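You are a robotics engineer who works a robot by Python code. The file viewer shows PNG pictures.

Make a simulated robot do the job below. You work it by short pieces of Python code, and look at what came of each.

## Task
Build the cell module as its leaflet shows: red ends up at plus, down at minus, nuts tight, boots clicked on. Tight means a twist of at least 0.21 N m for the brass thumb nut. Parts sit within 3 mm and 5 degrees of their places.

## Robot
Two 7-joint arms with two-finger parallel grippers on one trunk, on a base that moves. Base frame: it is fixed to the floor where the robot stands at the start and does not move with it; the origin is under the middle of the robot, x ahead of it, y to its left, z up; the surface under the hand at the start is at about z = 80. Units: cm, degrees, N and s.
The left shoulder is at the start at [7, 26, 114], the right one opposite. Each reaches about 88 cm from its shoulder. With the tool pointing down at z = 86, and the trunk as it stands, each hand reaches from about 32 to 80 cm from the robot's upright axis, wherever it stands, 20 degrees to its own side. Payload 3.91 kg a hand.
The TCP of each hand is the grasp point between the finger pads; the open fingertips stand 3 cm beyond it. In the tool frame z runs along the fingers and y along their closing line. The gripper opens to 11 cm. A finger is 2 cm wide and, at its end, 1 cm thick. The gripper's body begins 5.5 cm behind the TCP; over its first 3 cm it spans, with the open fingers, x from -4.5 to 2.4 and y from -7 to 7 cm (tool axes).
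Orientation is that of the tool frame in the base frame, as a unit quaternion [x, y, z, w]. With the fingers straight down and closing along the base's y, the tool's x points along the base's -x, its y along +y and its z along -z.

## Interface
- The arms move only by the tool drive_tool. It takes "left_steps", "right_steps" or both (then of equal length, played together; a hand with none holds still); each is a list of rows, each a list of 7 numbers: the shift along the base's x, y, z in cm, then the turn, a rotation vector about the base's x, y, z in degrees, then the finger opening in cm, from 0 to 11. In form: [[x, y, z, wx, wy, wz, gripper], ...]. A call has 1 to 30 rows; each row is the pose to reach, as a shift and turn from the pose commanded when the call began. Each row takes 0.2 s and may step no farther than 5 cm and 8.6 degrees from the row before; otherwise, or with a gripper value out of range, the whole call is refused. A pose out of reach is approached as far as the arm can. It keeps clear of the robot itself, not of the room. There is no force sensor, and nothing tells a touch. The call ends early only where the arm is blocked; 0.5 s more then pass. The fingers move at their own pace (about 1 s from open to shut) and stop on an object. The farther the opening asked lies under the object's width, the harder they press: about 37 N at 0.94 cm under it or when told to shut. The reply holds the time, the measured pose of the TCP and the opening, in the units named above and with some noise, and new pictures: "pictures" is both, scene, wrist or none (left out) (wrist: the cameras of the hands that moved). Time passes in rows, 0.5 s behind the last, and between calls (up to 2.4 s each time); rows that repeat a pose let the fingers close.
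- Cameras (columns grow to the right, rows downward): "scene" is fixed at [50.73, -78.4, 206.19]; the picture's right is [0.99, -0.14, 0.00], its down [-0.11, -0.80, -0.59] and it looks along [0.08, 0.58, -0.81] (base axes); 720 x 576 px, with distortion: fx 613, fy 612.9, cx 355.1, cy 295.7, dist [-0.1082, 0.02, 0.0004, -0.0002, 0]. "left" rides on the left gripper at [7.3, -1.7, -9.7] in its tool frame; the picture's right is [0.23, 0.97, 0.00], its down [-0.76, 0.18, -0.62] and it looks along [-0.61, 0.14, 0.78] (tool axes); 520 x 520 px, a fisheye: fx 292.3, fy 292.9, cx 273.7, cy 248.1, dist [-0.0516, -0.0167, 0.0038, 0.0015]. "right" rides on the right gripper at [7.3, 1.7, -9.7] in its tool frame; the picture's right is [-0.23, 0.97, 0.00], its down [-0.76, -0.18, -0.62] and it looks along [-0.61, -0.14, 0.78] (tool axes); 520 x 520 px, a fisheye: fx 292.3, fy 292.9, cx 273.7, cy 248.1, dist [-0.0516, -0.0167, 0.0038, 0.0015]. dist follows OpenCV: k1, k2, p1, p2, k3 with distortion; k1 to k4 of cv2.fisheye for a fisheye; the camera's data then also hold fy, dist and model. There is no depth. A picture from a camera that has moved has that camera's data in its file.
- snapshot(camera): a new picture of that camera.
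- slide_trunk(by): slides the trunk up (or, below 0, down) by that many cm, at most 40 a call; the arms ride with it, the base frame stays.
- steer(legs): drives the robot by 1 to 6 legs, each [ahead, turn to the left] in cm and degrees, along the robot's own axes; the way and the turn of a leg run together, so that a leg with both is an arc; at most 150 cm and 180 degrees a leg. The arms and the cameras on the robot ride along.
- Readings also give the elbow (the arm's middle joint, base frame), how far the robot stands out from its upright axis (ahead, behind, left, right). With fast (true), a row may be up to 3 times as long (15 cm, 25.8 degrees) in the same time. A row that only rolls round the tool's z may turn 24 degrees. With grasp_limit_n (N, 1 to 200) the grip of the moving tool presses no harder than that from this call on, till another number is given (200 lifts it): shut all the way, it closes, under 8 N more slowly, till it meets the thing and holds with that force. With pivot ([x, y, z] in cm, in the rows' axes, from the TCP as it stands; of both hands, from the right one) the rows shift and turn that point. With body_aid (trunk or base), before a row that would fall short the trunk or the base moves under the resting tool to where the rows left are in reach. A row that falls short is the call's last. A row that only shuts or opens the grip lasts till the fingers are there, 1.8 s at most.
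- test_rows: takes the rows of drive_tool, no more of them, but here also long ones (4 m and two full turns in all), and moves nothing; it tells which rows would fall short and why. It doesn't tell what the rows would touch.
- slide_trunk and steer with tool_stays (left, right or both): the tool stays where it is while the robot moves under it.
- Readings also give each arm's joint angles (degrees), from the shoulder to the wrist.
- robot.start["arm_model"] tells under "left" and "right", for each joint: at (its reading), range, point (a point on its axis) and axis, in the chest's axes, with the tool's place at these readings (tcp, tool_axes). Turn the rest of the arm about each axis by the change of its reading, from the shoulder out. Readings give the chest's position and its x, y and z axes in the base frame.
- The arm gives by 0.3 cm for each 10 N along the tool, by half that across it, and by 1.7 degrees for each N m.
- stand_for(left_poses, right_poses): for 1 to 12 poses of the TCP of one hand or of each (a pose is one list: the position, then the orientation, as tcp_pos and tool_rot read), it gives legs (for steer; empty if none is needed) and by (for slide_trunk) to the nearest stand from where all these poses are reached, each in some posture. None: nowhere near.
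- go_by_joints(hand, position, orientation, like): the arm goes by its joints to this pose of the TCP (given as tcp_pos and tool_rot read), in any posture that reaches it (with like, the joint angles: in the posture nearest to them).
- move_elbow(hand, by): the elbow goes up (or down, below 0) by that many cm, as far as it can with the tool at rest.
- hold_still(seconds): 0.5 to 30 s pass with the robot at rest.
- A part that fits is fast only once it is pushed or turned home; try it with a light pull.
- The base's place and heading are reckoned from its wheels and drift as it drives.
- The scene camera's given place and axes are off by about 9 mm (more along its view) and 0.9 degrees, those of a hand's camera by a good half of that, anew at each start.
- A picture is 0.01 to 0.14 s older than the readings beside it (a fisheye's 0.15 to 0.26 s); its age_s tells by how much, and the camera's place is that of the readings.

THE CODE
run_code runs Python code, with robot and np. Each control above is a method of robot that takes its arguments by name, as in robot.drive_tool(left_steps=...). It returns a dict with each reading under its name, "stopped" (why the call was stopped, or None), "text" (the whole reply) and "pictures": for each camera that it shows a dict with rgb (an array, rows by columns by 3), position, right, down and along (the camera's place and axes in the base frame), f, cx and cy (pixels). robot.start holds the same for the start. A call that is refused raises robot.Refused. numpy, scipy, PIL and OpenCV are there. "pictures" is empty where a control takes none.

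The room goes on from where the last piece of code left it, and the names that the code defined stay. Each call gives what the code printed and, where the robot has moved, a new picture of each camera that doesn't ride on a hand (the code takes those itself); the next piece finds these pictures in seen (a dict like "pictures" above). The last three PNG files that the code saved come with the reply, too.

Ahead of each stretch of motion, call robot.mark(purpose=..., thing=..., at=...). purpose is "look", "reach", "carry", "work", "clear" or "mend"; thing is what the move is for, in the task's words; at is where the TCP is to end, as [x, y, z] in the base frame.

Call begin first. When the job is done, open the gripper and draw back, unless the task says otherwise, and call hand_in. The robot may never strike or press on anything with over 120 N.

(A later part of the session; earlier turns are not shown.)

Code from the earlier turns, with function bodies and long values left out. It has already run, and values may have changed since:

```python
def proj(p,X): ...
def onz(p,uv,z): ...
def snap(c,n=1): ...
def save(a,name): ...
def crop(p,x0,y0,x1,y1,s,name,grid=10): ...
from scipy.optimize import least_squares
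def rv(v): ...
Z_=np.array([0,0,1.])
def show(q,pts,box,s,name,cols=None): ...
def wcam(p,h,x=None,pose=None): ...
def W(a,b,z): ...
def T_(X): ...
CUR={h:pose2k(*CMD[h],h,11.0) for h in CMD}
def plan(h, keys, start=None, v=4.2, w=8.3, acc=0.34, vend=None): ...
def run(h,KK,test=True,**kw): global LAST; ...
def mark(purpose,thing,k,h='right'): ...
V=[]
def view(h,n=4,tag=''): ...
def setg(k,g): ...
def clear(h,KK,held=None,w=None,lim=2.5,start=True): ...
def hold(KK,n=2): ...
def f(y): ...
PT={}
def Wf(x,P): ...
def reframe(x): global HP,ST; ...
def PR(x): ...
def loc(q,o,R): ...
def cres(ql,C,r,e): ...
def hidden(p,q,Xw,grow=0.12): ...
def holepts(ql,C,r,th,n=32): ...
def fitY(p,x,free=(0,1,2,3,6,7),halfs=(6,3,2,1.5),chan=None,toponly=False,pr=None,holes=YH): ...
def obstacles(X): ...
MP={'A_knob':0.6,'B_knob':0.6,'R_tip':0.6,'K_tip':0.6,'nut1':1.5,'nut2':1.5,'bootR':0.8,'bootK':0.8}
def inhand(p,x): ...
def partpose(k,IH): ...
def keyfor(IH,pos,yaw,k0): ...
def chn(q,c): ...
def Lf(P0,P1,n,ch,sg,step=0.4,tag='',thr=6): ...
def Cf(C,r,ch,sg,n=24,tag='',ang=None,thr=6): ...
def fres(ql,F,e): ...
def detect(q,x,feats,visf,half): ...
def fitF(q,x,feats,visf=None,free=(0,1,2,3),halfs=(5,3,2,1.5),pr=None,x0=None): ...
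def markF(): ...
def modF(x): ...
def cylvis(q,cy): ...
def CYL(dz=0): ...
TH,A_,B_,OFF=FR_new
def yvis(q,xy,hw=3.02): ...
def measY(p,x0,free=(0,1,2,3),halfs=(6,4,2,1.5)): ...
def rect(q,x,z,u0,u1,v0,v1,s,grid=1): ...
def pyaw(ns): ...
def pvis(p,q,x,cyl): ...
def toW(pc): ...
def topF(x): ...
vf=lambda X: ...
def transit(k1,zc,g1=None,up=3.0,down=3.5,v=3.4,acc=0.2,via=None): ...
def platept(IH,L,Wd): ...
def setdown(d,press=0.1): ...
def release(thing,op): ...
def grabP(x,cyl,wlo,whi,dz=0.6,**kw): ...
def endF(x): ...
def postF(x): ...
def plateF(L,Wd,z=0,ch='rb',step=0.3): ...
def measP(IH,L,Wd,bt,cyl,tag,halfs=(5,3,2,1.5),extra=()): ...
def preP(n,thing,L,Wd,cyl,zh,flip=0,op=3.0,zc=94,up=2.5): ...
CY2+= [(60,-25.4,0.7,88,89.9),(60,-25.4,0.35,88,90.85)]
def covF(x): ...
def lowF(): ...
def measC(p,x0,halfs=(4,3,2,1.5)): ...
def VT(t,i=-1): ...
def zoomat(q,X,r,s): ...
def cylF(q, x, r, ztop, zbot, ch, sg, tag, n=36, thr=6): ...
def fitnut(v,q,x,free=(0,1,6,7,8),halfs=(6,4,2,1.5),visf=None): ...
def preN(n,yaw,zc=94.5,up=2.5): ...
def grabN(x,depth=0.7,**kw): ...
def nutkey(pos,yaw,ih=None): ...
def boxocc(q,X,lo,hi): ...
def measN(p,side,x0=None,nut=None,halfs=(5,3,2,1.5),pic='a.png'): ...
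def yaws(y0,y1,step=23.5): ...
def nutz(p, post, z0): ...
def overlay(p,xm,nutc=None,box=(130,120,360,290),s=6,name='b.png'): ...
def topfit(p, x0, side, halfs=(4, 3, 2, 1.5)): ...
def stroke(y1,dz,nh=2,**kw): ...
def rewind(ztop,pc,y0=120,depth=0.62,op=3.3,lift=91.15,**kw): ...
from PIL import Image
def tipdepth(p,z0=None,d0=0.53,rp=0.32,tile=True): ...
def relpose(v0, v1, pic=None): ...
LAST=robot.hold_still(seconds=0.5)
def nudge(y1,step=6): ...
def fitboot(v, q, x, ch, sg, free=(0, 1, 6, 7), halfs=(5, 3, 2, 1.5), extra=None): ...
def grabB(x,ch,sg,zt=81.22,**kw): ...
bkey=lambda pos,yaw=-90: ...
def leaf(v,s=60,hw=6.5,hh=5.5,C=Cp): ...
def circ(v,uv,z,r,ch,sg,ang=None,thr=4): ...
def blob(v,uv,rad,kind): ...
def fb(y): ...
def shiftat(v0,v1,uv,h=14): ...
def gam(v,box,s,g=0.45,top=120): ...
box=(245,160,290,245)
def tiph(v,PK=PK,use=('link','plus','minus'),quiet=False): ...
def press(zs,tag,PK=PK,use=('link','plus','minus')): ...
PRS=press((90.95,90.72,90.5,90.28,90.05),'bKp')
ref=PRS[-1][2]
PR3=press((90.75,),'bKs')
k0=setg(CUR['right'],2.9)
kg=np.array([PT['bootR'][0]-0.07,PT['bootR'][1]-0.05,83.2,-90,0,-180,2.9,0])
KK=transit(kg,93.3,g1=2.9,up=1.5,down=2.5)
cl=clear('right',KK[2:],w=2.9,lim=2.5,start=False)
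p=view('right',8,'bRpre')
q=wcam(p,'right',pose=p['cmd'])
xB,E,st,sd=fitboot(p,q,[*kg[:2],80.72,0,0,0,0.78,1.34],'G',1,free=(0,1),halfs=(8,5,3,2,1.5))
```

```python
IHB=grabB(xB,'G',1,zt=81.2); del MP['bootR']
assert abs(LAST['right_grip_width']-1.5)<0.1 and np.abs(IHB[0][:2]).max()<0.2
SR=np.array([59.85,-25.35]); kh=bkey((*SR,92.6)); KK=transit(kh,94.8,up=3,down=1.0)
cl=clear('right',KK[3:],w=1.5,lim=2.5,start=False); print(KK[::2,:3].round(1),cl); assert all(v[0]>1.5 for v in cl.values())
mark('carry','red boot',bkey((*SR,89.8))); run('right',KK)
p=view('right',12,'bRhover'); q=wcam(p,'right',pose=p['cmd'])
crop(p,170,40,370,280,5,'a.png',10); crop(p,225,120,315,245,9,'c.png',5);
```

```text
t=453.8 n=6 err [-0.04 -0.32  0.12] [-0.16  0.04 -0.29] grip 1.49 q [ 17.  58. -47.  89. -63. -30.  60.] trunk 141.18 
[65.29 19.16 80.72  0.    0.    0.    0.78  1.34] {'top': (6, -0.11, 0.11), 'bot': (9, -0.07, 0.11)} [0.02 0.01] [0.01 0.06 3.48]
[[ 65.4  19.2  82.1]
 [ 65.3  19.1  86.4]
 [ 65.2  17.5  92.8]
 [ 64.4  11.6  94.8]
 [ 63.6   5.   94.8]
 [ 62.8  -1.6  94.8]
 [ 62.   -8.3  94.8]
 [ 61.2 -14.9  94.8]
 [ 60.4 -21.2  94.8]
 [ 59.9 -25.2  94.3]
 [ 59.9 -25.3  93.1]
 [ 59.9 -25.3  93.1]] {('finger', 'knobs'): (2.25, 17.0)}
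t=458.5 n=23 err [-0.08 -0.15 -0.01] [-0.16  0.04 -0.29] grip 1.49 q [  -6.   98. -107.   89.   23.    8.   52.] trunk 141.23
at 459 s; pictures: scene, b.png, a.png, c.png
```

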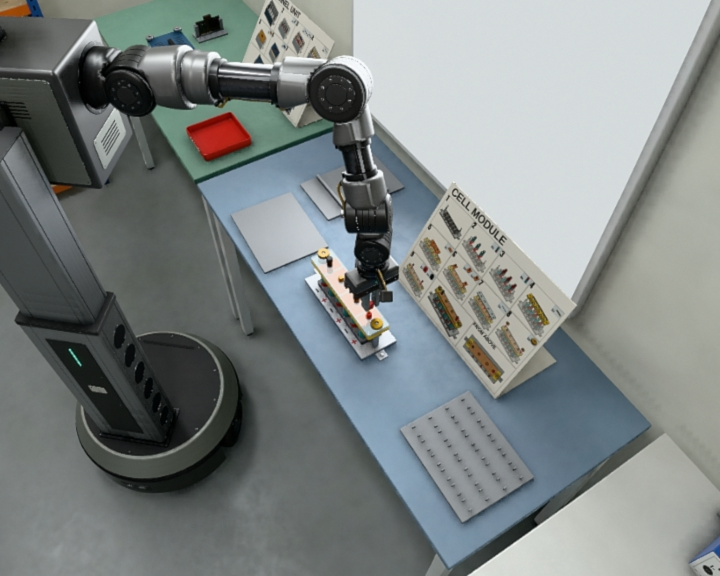

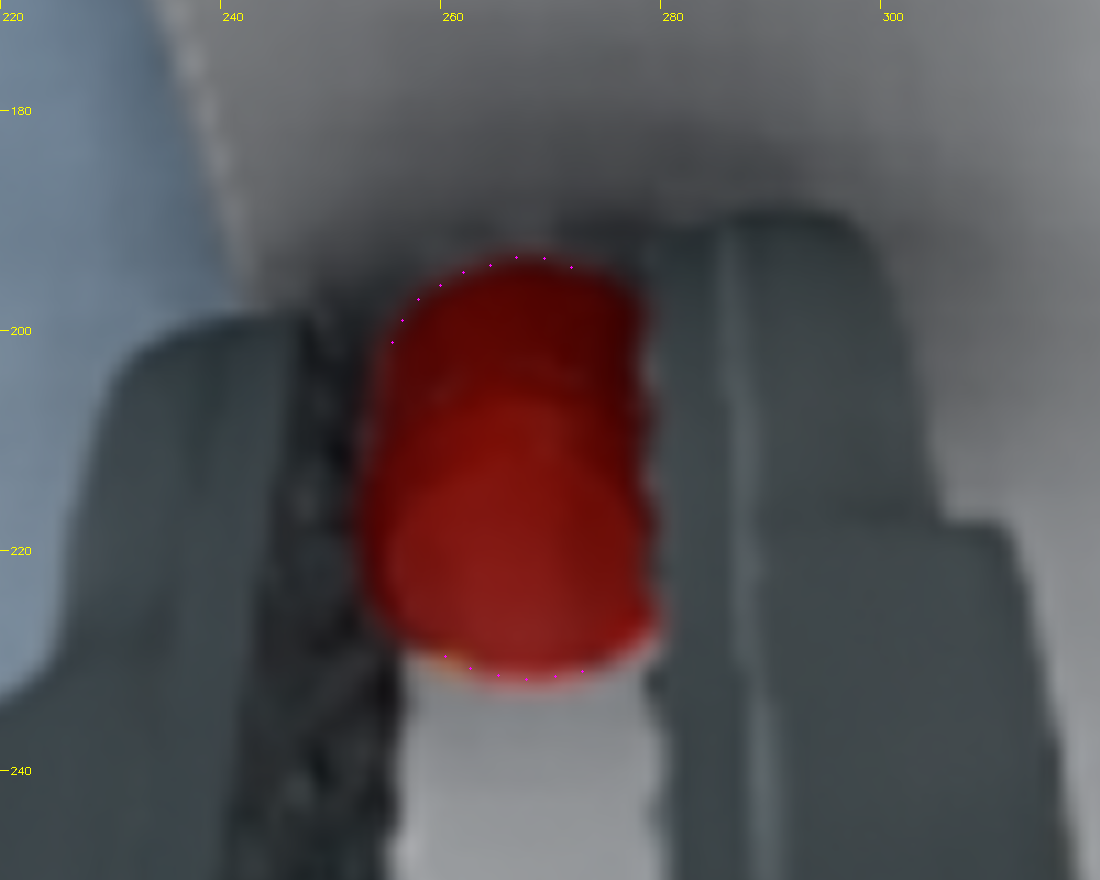

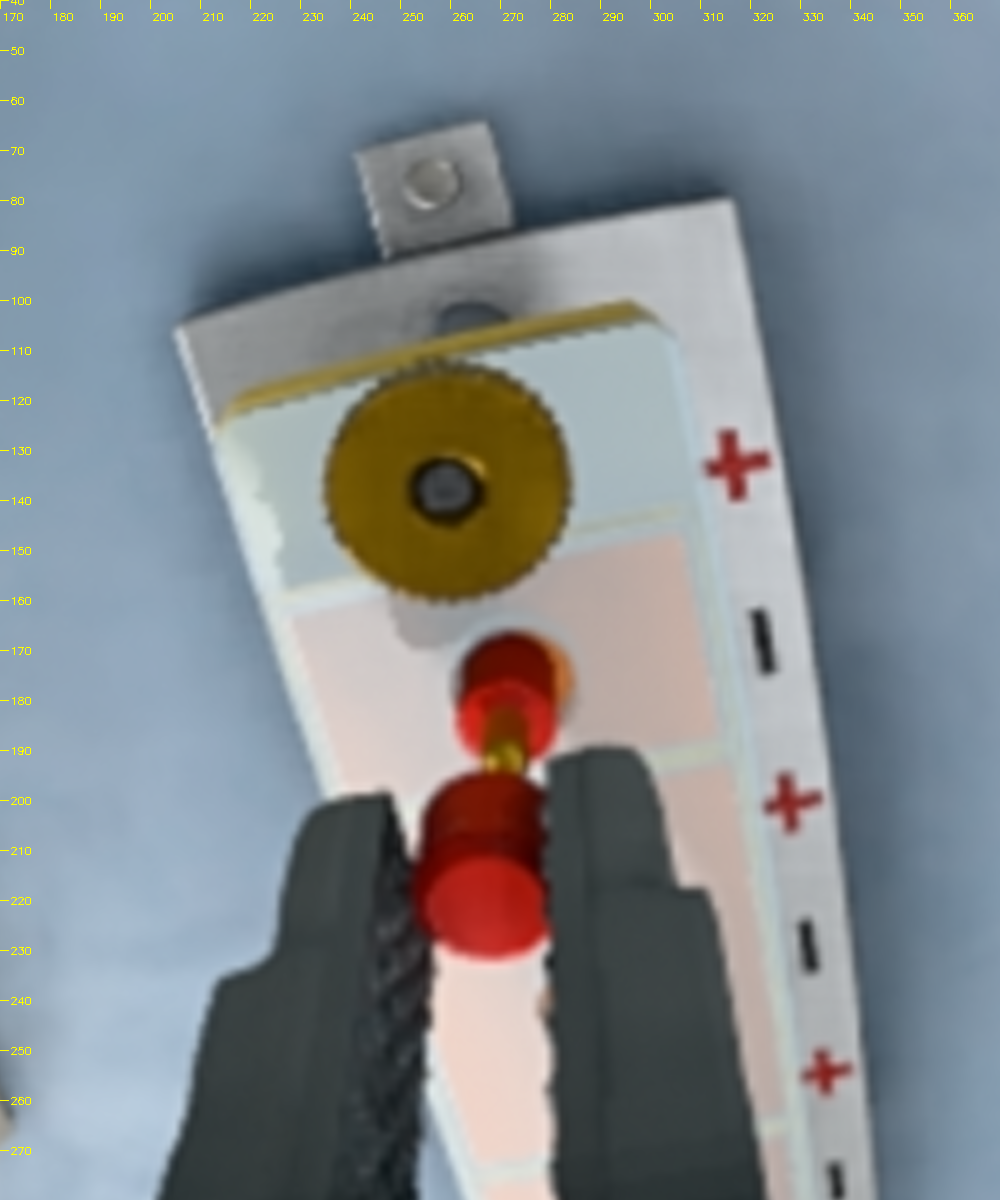

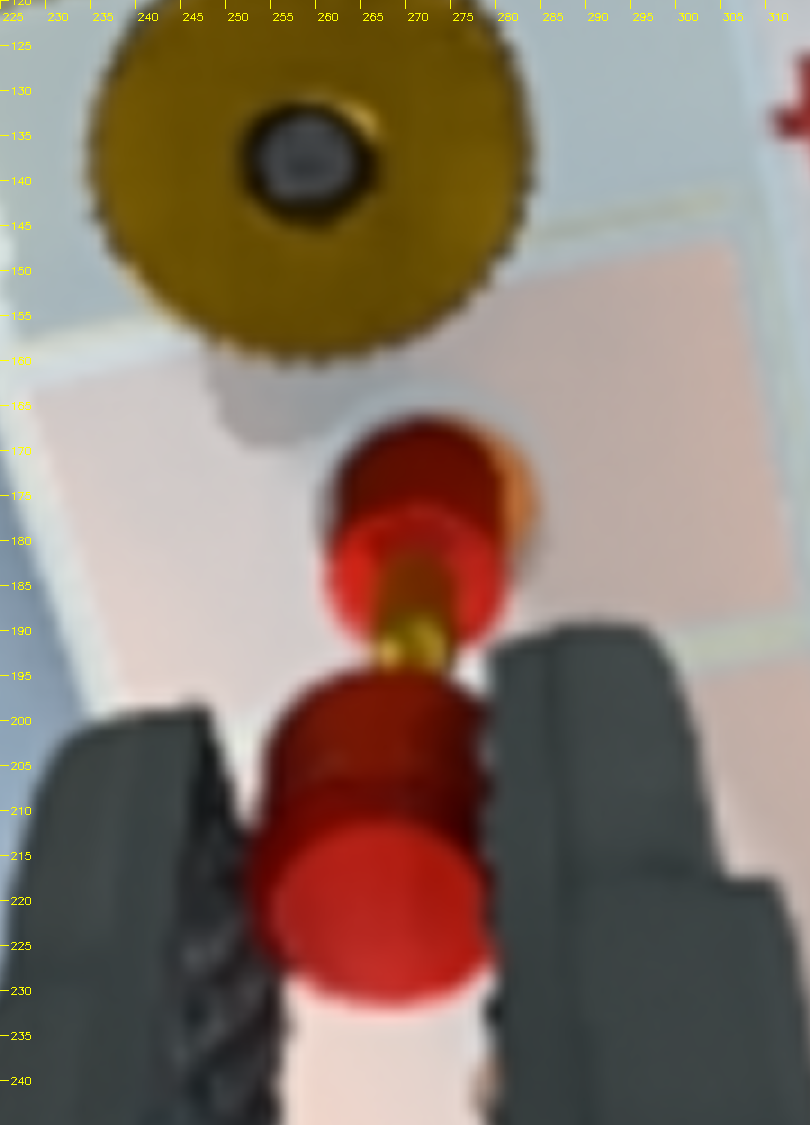

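```python
xm,post=measN(p,-1,[59.85,-16.3,82.3,0,0,0],pic='b.png')
x2,E,st,sd=fitboot(p,q,[*SR,92.6,0,0,0,0.78,1.34],'G',1,free=(0,1),halfs=(3,2,1.5)); print(x2.round(2),st,inhand(p,x2)[0].round(2))
upost,r_,E_,st=circ(p,(259,137.9),xm[2]+7.67,0.32,'B',-1); print(upost.round(1),r_,st)
zm=xm[2]
PKR=dict(tip=T_(onz(q,(270.8,192.4),zm+8.40)),post=T_(onz(q,upost,zm+7.67)),plus=T_(onz(q,blob(p,(317.4,133),10,''),zm-1.22)),minus=T_(onz(q,blob(p,(322.5,168.5),9,''),zm-1.22)),plus2=T_(onz(q,blob(p,(328.5,200.5),8,''),zm-1.22)))
print({k:v.round(2) for k,v in PKR.items()}); print('sleeve',T_(onz(q,(271.2,184.6),zm+7.42)).round(2)); t0,R0=p['cmd']; print('tip in hand',(R0.T@(W(*PKR['tip'])-t0)).round(2))
```

```text
module [ 59.77 -16.37  82.28   0.05] {'mark': (110, -0.1, 0.24), 'back': (3, -0.19, 0.19), 'front': (53, -0.16, 0.16), 'right': (12, 0.13, 0.16)} [0.006 0.014 0.037 0.042]
 post by model [ 59.78 -28.57] by foot [ 59.72 -28.73] {'footbot': (13, 0.11, 0.19), 'sil+1': (2, 0.09, 0.11)}
[ 59.87 -25.33  92.6    0.     0.     0.     0.78   1.34] {'top': (6, -0.22, 0.22), 'bot': (9, -0.17, 0.17)} [-0.01  0.04  3.48]
[259.  137.7] 0.29148463869249996 {'c': (24, -0.03, 0.06)}
{'tip': array([ 59.81, -25.16,  90.68]), 'post': array([ 59.75, -28.5 ,  89.95]), 'plus': array([ 55.67, -25.38,  81.06]), 'minus': array([ 55.74, -21.8 ,  81.06]), 'plus2': array([ 55.71, -18.22,  81.06])}
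sleeve [ 59.79 -25.2   89.7 ]
tip in hand [-0.18  0.1   5.4 ]
at 459 s; pictures: b.png
```

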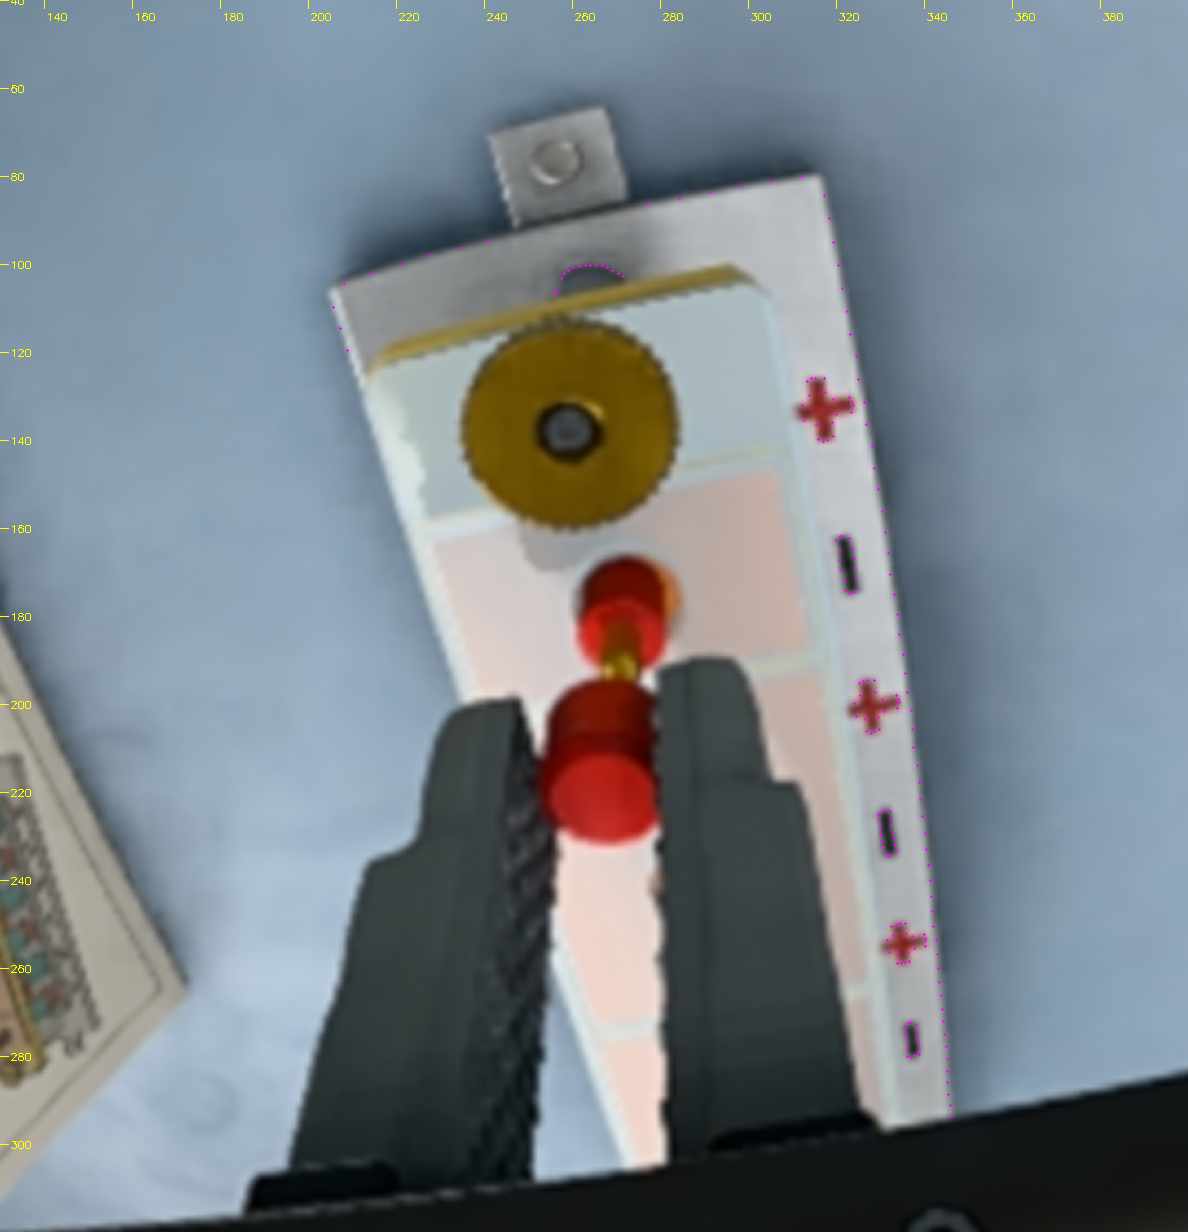

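```python
vx=[v for v in V if v['tag']=='n1x'][-1]; vu=[v for v in V if v['tag']=='n1u'][-1]; tiles=[]
for v in (vx,vu):
    qq=wcam(v,'right',pose=v['cmd']); U={k:proj(qq,W(*(X+[0.08,0.08,-0.05]))) for k,X in PKR.items()}; print({k:u.round(1) for k,u in U.items()})
    u=U['tip'].round(); tiles.append(crop(v,u[0]-25,u[1]-30,u[0]+25,u[1]+20,14,None,5))
save(np.hstack(tiles),'a.png')
```

```text
{'tip': array([328.2, 192.8]), 'post': array([267.8, 212.5]), 'plus': array([279.2,  92.4]), 'minus': array([322.4,  72.9]), 'plus2': array([363.9,  55.9])}
{'tip': array([322.8, 245.6]), 'post': array([268.4, 213. ]), 'plus': array([330.7, 130.1]), 'minus': array([366.5, 152.5]), 'plus2': array([398. , 172.9])}
at 459 s; pictures: a.png
```

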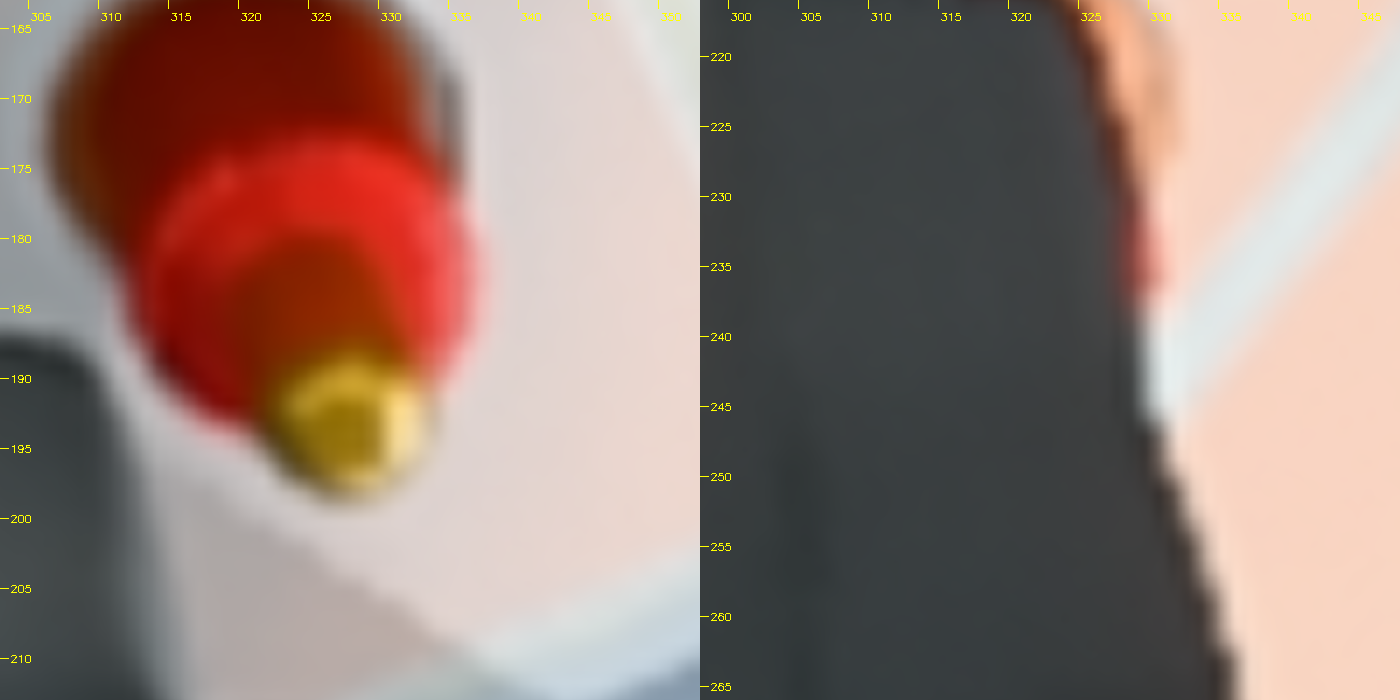

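```python
ph=p; namesR=['tip','post','plus','minus','plus2']; VS=[vx,ph]
qq=wcam(vx,'right',pose=vx['cmd']); U={k:proj(qq,W(*(X+[0.08,0.08,-0.05]))) for k,X in PKR.items()}
OB=[dict(tip=np.array([328.0,194.2]),post=circ(vx,(267,212),89.9,0.3,'B',-1)[0],plus=blob(vx,U['plus'],13,''),minus=blob(vx,U['minus'],12,''),plus2=blob(vx,U['plus2'],11,'')),
    dict(tip=np.array([270.8,192.5]),post=upost,plus=blob(ph,(317.4,133),10,''),minus=blob(ph,(322.5,168.5),9,''),plus2=blob(ph,(328.5,200.5),8,''))]
def fb(y):
    P=y[:15].reshape(5,3); r=[]
    for i,v in enumerate(VS):
        d=y[15+6*i:21+6*i]; t0,R0=v['cmd']; q=wcam(v,'right',pose=(t0+d[:3],rv(d[3:])@R0))
        for j,k in enumerate(namesR): r+=list((proj(q,W(*P[j]))-OB[i][k])/(0.35 if k=='tip' else 0.2))
        e=v['read'][0]-t0-(-0.17*A_-0.3*B_+0.15*Z_); r+=list((d[:3]-e)/0.08)+list((d[3:]-[0,0,0.6*(i==0)])/0.25)
    r+=[(P[2,2]-P[3,2])/0.01,(P[2,2]-P[4,2])/0.01,(P[1,2]-P[2,2]-8.89)/0.06,(P[0,2]-P[1,2]-0.73)/0.2,(P[4,1]-P[2,1]-7.2)/0.03]
    return np.array(r)
s=least_squares(fb,np.r_[np.concatenate([PKR[k] for k in namesR]),np.zeros(12)]); y=s.x; print(np.abs(s.fun).max().round(2)); PR_=y[:15].reshape(5,3); PKR=dict(zip(namesR,PR_)); print({k:v.round(2) for k,v in PKR.items()})
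for i,v in enumerate(VS):
    d=y[15+6*i:21+6*i]; t0,R0=v['cmd']; Rr=rv(d[3:])@R0; print(v['tag'],np.round([d[:3]@A_,d[:3]@B_,d[2]],2),d[3:].round(2),'tip in hand',(Rr.T@(W(*PR_[0])-t0-d[:3])).round(2))
def tiph(v,PK=PK,use=('link','plus','minus'),quiet=False):
    t0,R0=v['cmd']; e=v['read'][0]-t0-(-0.17*A_-0.3*B_+0.15*Z_); q=wcam(v,'right',pose=(t0+e,R0)); o={}
    for k in use:
        u=proj(q,W(*PK[k]))
        if k in ('link','post'):
            x,E,st,sd=fitF(q,np.r_[PK[k],0,0,0],[Cf([0,0,0],0.48,'G',1,24,'c',thr=4) if k=='link' else Cf([0,0,0],0.3,'B',-1,24,'c',thr=4)],None,free=(0,1),halfs=(4,2.5,2,1.5)); o[k]=proj(q,W(*x[:3]))
        else: o[k]=blob(v,u,9 if k=='plus2' else 10.5,k)
    def f(d):
        qq=wcam(v,'right',pose=(t0+d[:3],rv(d[3:])@R0)); return np.r_[np.concatenate([(proj(qq,W(*PK[k]))-o[k])/0.15 for k in use]),(d[:3]-e)/0.1,d[3:]/0.2]
    s=least_squares(f,np.r_[e,0,0,0]); d=s.x; h=(rv(d[3:])@R0).T@(W(*PK['tip'])-t0-d[:3])
    if not quiet: print(v['tag'],'cmd z',v['k'][2].round(2),'hand off',np.round([d[:3]@A_,d[:3]@B_,d[2]],2),d[3:].round(2),'tip in hand',h.round(2),'res',np.abs(s.fun).max().round(1))
    return h
USE=('post','plus','minus','plus2'); h=tiph(ph,PKR,USE)
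```

```text
1.7
{'tip': array([ 59.87, -25.1 ,  90.75]), 'post': array([ 59.8 , -28.39,  89.96]), 'plus': array([ 55.76, -25.19,  81.01]), 'minus': array([ 55.77, -21.61,  81.01]), 'plus2': array([ 55.77, -18.02,  81.01])}
n1x [ 0.06  0.02 -0.07] [-0.19 -0.05  0.53] tip in hand [1.   3.19 1.8 ]
bRhover [ 0.07  0.12 -0.13] [0.31 0.2  0.06] tip in hand [-0.1   0.11  5.2 ]
bRhover cmd z 93.08 hand off [ 0.04  0.13 -0.21] [ 0.65 -0.26 -0.08] tip in hand [-0.08  0.13  5.12] res 14.6
at 459 s; pictures: none, as the robot has not moved
```

```python
_tiph=tiph
def tiph(v,PK=PK,use=('link','plus','minus'),quiet=False):
    t0,R0=v['cmd']; e=v['read'][0]-t0-(-0.17*A_-0.3*B_+0.15*Z_); d=np.r_[e,0,0,0]
    for it in range(2):
        q=wcam(v,'right',pose=(t0+d[:3],rv(d[3:])@R0)); o={}
        for k in use:
            u=proj(q,W(*PK[k]))
            if k in ('link','post'):
                if it==0: continue
                x,E,st,sd=fitF(q,np.r_[PK[k],0,0,0],[Cf([0,0,0],0.48,'G',1,24,'c',thr=4) if k=='link' else Cf([0,0,0],0.3,'B',-1,24,'c',thr=4)],None,free=(0,1),halfs=(2.5,2,1.5)); o[k]=proj(q,W(*x[:3]))
            else: o[k]=blob(v,u,(9 if k=='plus2' else 10)*(1+0.05*(93-v['k'][2])),k)
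        def f(d):
            qq=wcam(v,'right',pose=(t0+d[:3],rv(d[3:])@R0)); return np.r_[np.concatenate([(proj(qq,W(*PK[k]))-o[k])/0.15 for k in o]),(d[:3]-e)/0.1,d[3:]/0.2]
        s=least_squares(f,d); d=s.x
    h=(rv(d[3:])@R0).T@(W(*PK['tip'])-t0-d[:3])
    if not quiet: print(v['tag'],'cmd z',v['k'][2].round(2),'hand off',np.round([d[:3]@A_,d[:3]@B_,d[2]],2),d[3:].round(2),'tip in hand',h.round(2),'res',np.abs(s.fun).max().round(1))
    return h
h=tiph(ph,PKR,USE)
k0=CUR['right'].copy(); k1=k0.copy(); k1[0]-=0.09; k1[1]+=0.11; k1[2]=91.72
run('right',np.array([np.r_[k1[:2],z,k1[3:]] for z in (92.65,92.05,91.72,91.72,91.72)])); p=view('right',8,'bRa'); h=tiph(p,PKR,USE)
crop(p,225,120,315,245,9,'c.png',5);
```

```text
bRhover cmd z 93.08 hand off [ 0.07  0.11 -0.13] [ 0.38  0.09 -0.03] tip in hand [-0.1   0.12  5.2 ] res 3.0
t=459.6 n=5 err [-0.19 -0.28  0.29] [-0.16  0.04 -0.29] grip 1.49 q [  -6.   96. -107.   88.   23.    8.   52.] trunk 141.23 
bRa cmd z 91.72 hand off [-0.02  0.05  0.06] [ 0.39 -0.04 -0.15] tip in hand [-0.07 -0.05  4.02] res 8.1
at 460 s; pictures: scene, c.png
```

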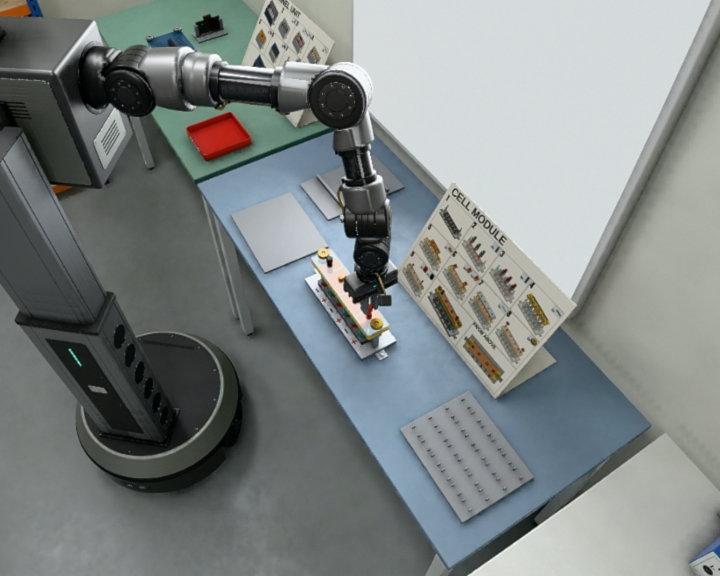

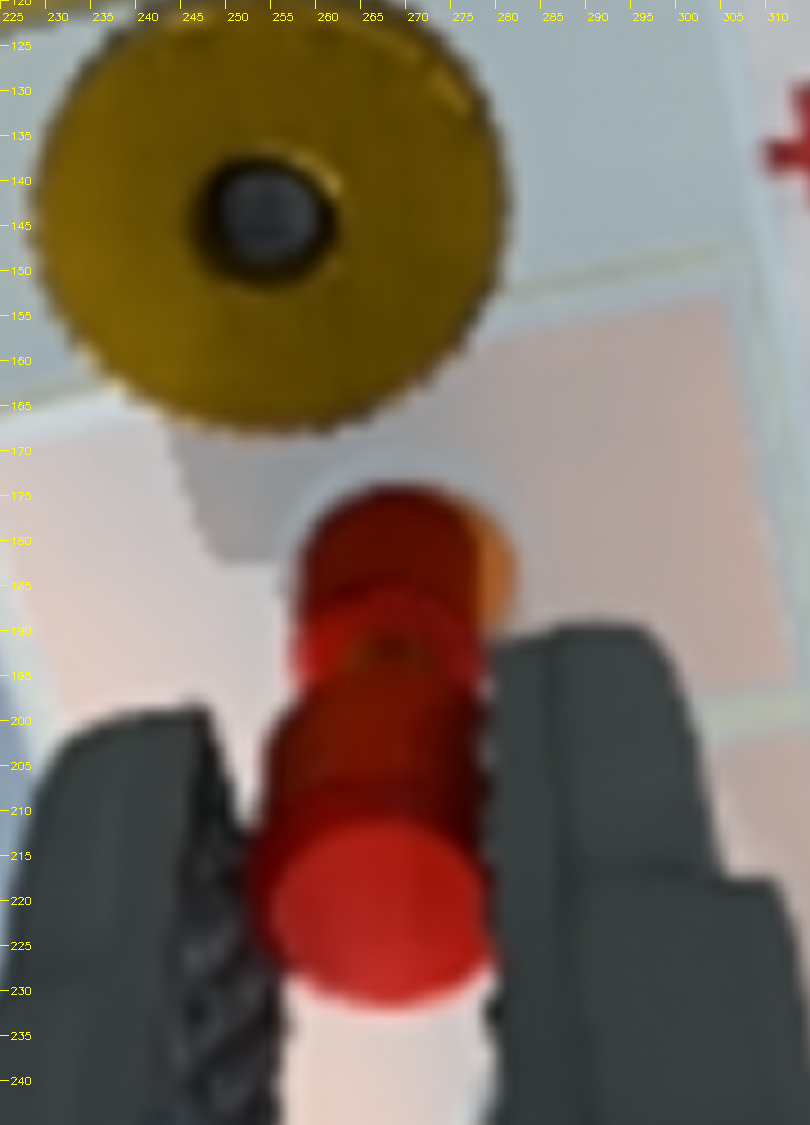

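```python
USE=('post','plus','minus'); ha=tiph(p,PKR,USE); pa=p
k1=CUR['right'].copy(); k1[0]+=0.02; k1[1]+=0.04; mark('work','red boot',np.r_[k1[:2],89.45,k1[3:]])
run('right',np.array([np.r_[k1[:2],z,k1[3:]] for z in (91.4,91.05,90.75,90.45,90.15,89.85,89.6,89.45,89.45,89.45,89.45)])); p=view('right',8,'bRp'); hp=tiph(p,PKR,USE); pp=p
save(np.hstack([gam(v,(235,160,300,245),8,0.7,220) for v in (pa,p)]),'a.png')
```

```text
bRa cmd z 91.72 hand off [0.05 0.08 0.03] [-0.05 -0.13 -1.28] tip in hand [-0.07  0.01  4.  ] res 7.0
t=461.9 n=11 err [-0.18 -0.3   1.16] [-0.33 -0.34 -0.29] grip 1.49 q [  -6.   94. -107.   85.   23.    8.   52.] trunk 141.21 
bRp cmd z 89.45 hand off [0.18 0.17 0.72] [-0.48 -1.15 -2.79] tip in hand [0.04 0.19 2.41] res 14.9
at 462 s; pictures: scene, a.png
```

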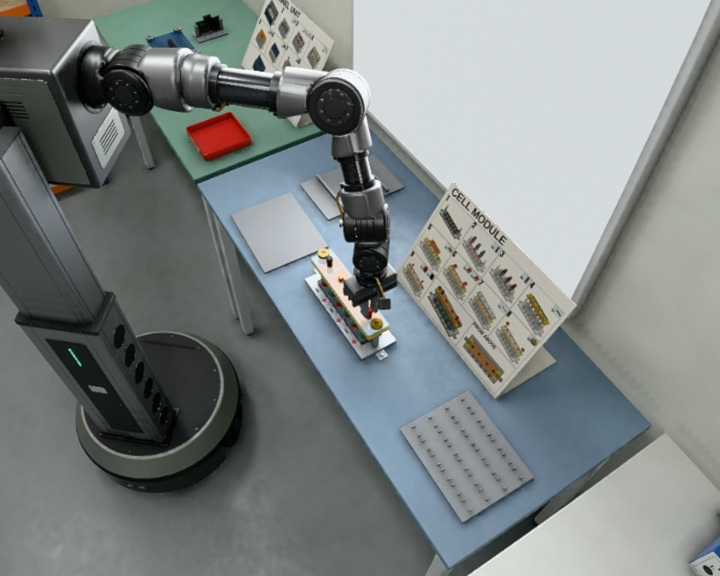

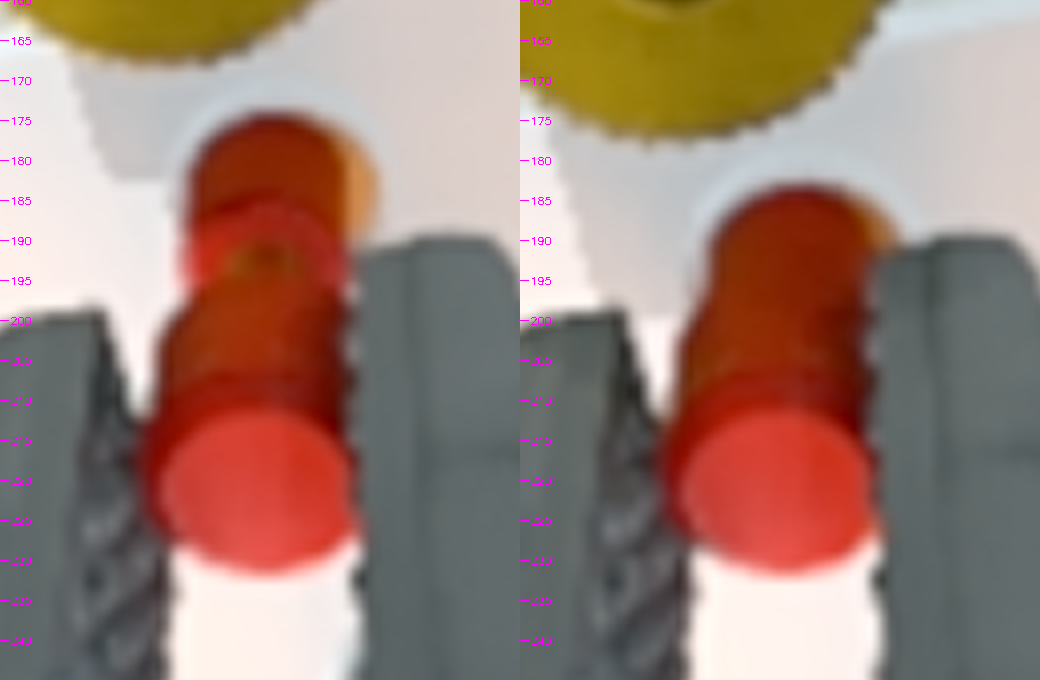

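```python
run('right',np.array([np.r_[k1[:2],z,k1[3:]] for z in (89.9,90.3,90.5,90.63,90.63,90.63,90.63)])); p=view('right',8,'bRq'); pq=p
print('boot',shiftat(pp,p,(266,226),8),'hole',shiftat(pp,p,(269,183),8),'nut',shiftat(pp,p,(253,152),12))
save(np.hstack([gam(v,(235,160,300,245),8,0.7,220) for v in (pp,p)]),'b.png')
```

```text
t=463.4 n=7 err [-0.17 -0.3  -0.01] [-0.1  -0.06 -0.45] grip 1.49 q [  -6.   94. -107.   86.   23.    7.   52.] trunk 141.33 
boot [0.02 0.02] hole [-0.18 -0.04] nut [-0.01 -0.04]
at 463 s; pictures: scene, b.png
```

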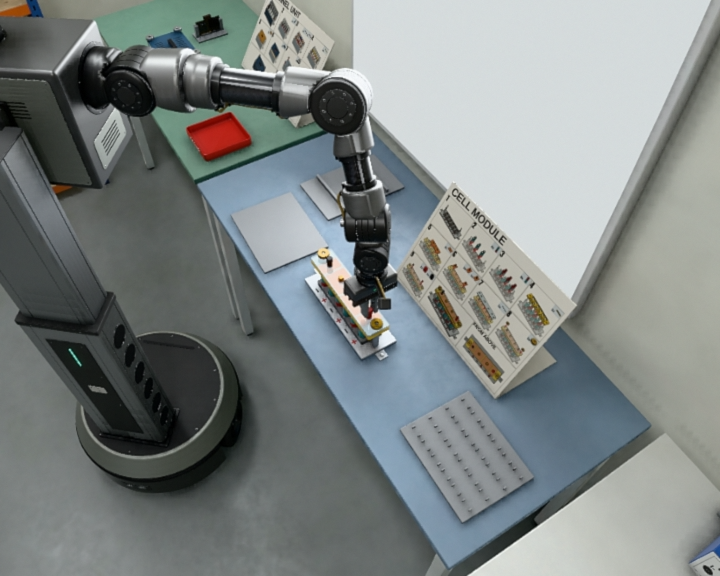

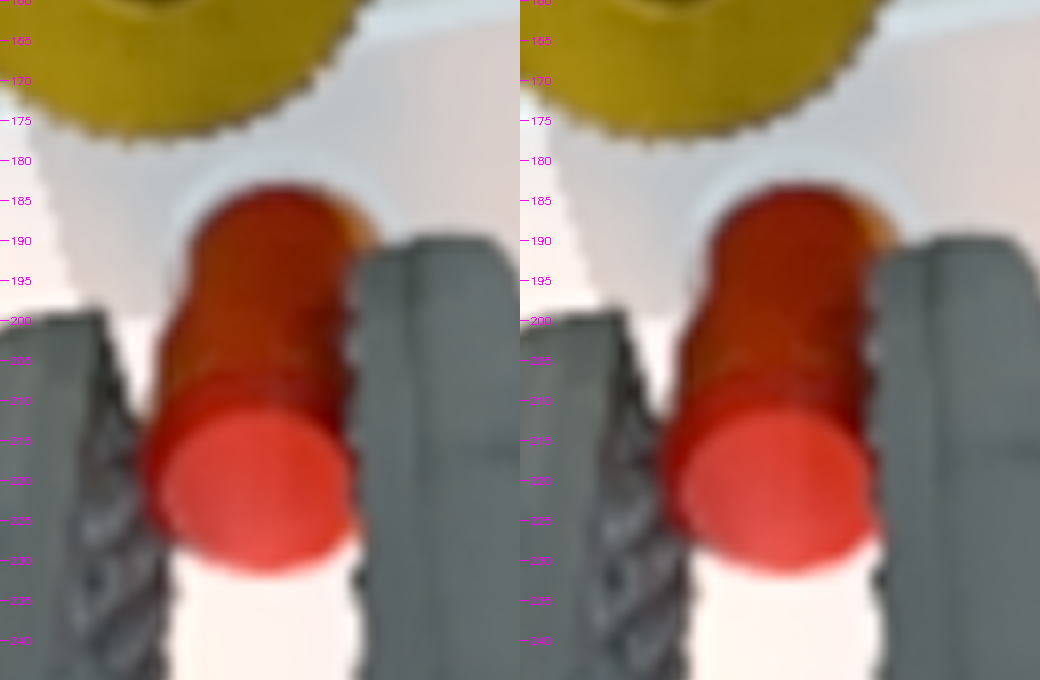

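```python
run('right',np.array([np.r_[k1[:2],z,k1[3:]] for z in (90.7,90.7,90.7)])); p=view('right',8,'bRr'); pr=p
sh=shiftat(pp,p,(269,183),8); print('hole',sh,'nut',shiftat(pp,p,(253,152),12))
if abs(sh[1])<0.3:
    k0=setg(CUR['right'],2.9); mark('clear','red boot',k0+[0,0,3,0,0,0,0,0]); run('right',k0[None],test=False)
    p=view('right',8,'bRfree'); print('hole',shiftat(pp,p,(269,183),7),'nut',shiftat(pp,p,(253,152),12))
save(np.hstack([gam(v,(235,160,300,245),8,0.7,220) for v in (pr,p)]),'a.png')
```

```text
t=464.1 n=3 err [-0.17 -0.3  -0.08] [-0.1  -0.06 -0.45] grip 1.49 q [  -6.   94. -107.   86.   23.    7.   52.] trunk 141.33 
hole [-0.18 -0.07] nut [-0.06  0.01]
t=465.1 n=1 err [-0.21 -0.34  0.08] [-0.1  -0.06 -0.45] grip 2.86 q [  -6.   94. -107.   86.   23.    8.   52.] trunk 141.34 
hole [-1.99 -2.45] nut [-2.14 -1.59]
at 465 s; pictures: scene, a.png
```

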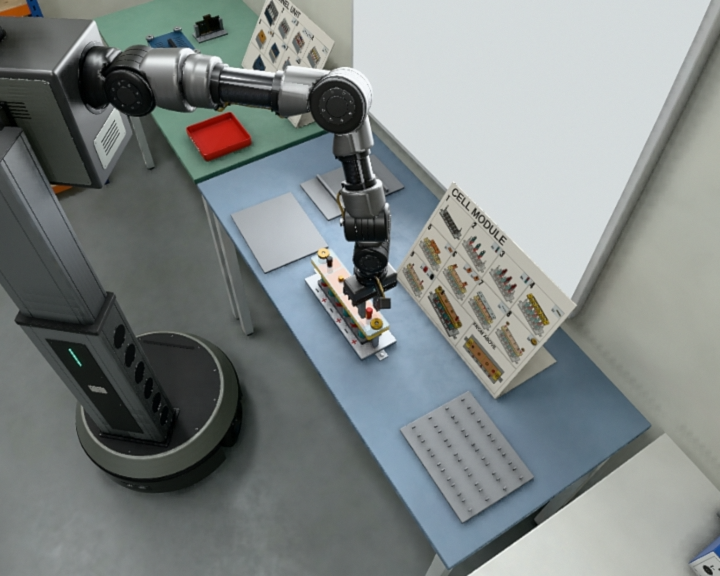

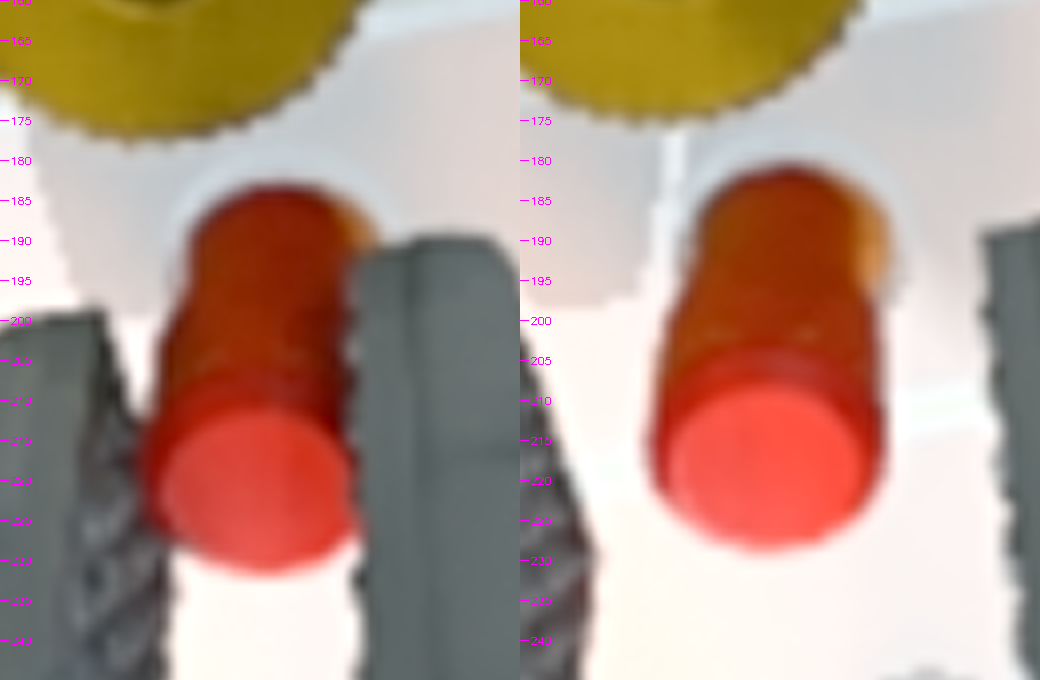

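```python
CY2.append((60,-25.4,0.85,89,91.5))
k0=CUR['right'].copy(); ka=k0.copy(); ka[2]=97; ka[6]=5; kb=np.array([50,-14,106,-90,0,-180,11,0])
KK=hold(plan('right',[list(ka)+[(0.5,0.5)],kb],v=3.4,acc=0.25),2); print(KK[:,[0,1,2,6]].round(1)); print(clear('right',KK[2:],w=5,lim=3,start=False))
mark('clear','cell module',kb); run('right',KK)
p=view('right',12,'final'); s=snap('scene',12); crop(s,285,230,415,370,7,'a.png',10)
Image.fromarray(np.clip(p['rgb'],0,255).astype(np.uint8)).resize((1300,1300),Image.LANCZOS).save('b.png')
```

```text
[[ 59.8 -25.2  91.8   3.3]
 [ 59.8 -25.2  93.9   4. ]
 [ 59.  -24.2  96.8   5.2]
 [ 57.4 -22.4  99.    6.4]
 [ 55.6 -20.3 100.9   7.6]
 [ 53.7 -18.2 102.6   8.7]
 [ 52.1 -16.4 104.1   9.7]
 [ 50.9 -15.1 105.1  10.4]
 [ 50.2 -14.3 105.8  10.9]
 [ 50.  -14.  106.   11. ]
 [ 50.  -14.  106.   11. ]
 [ 50.  -14.  106.   11. ]]
{}
t=467.5 n=12 err [-0.04 -0.46  0.15] [ 0.    0.   -0.45] grip 10.89 q [  -7.  120. -109.  132.   23.   -9.   37.] trunk 141.38
at 468 s; pictures: scene, a.png, b.png
```

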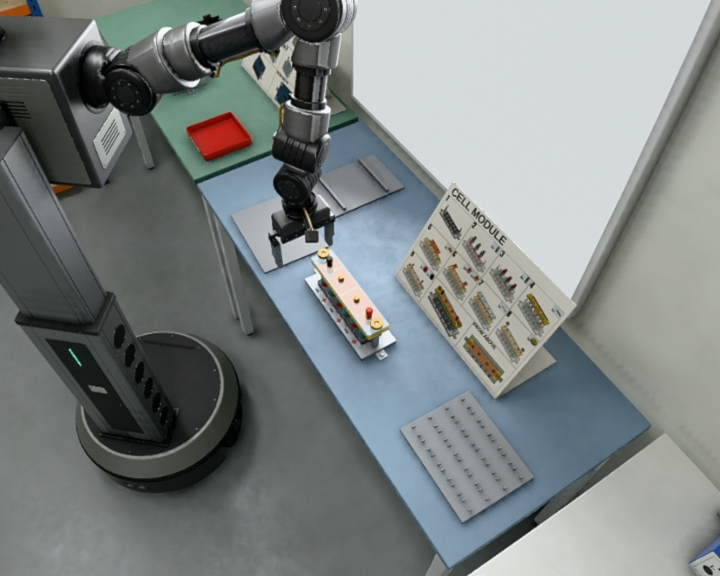

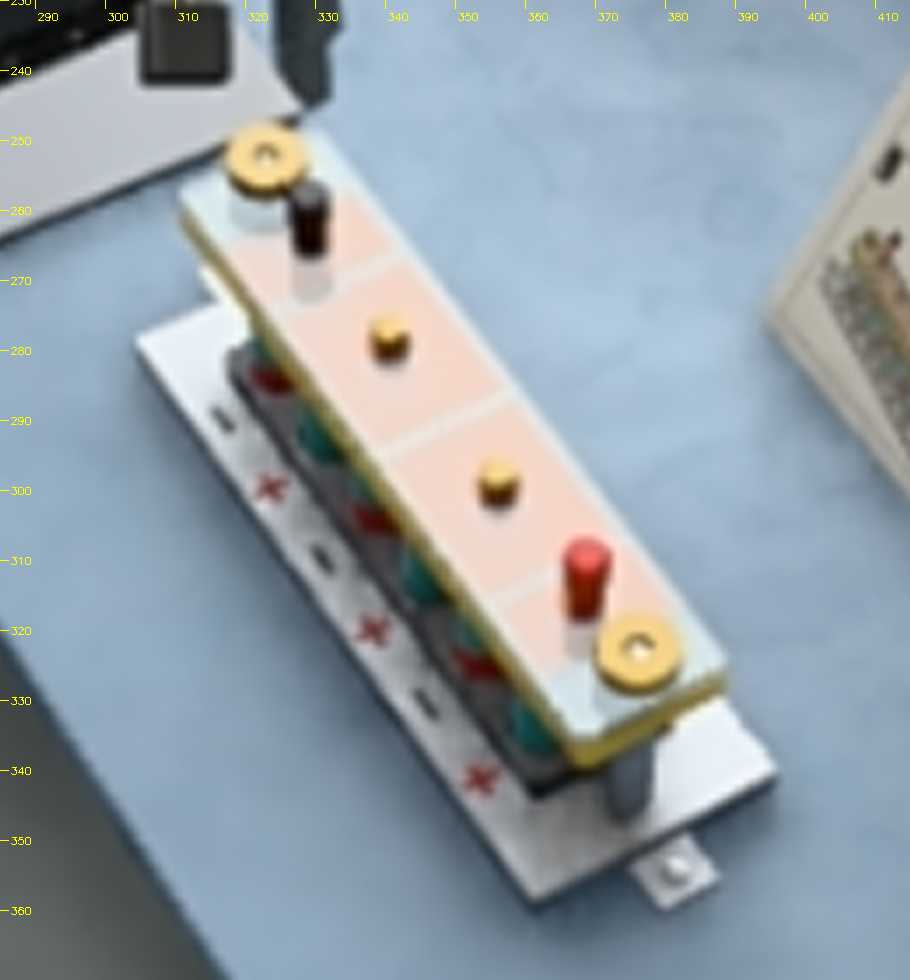

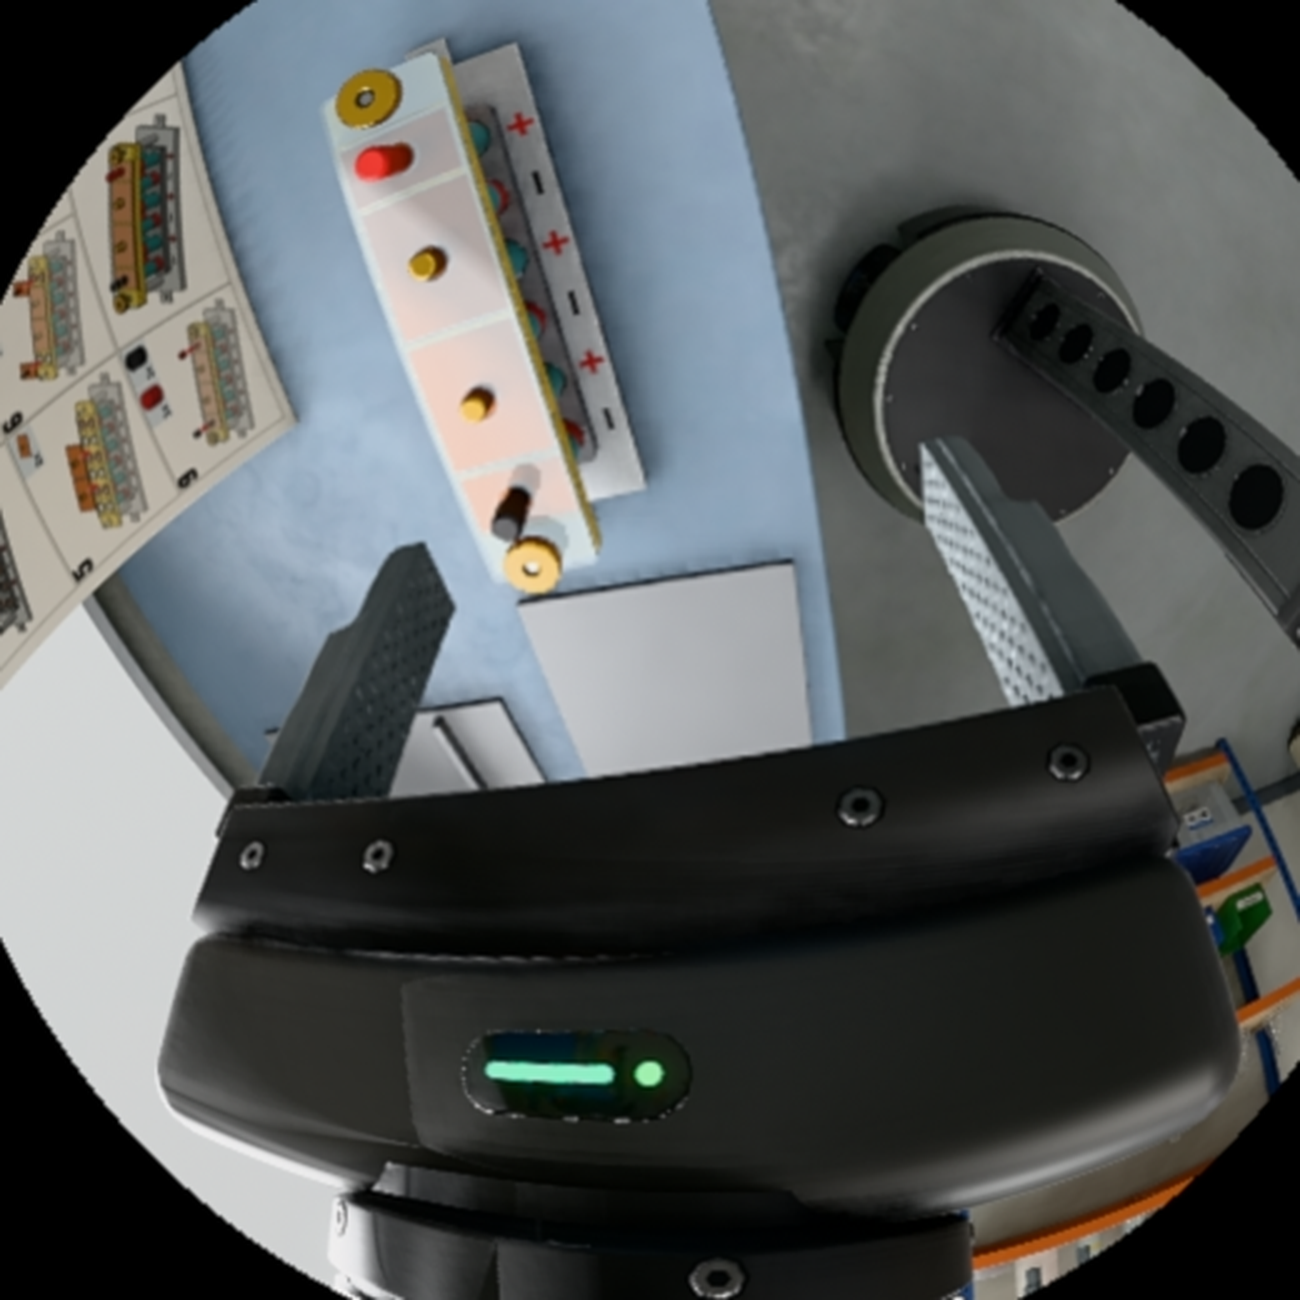

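Request:
hand_in()

```text
Handed in.
```

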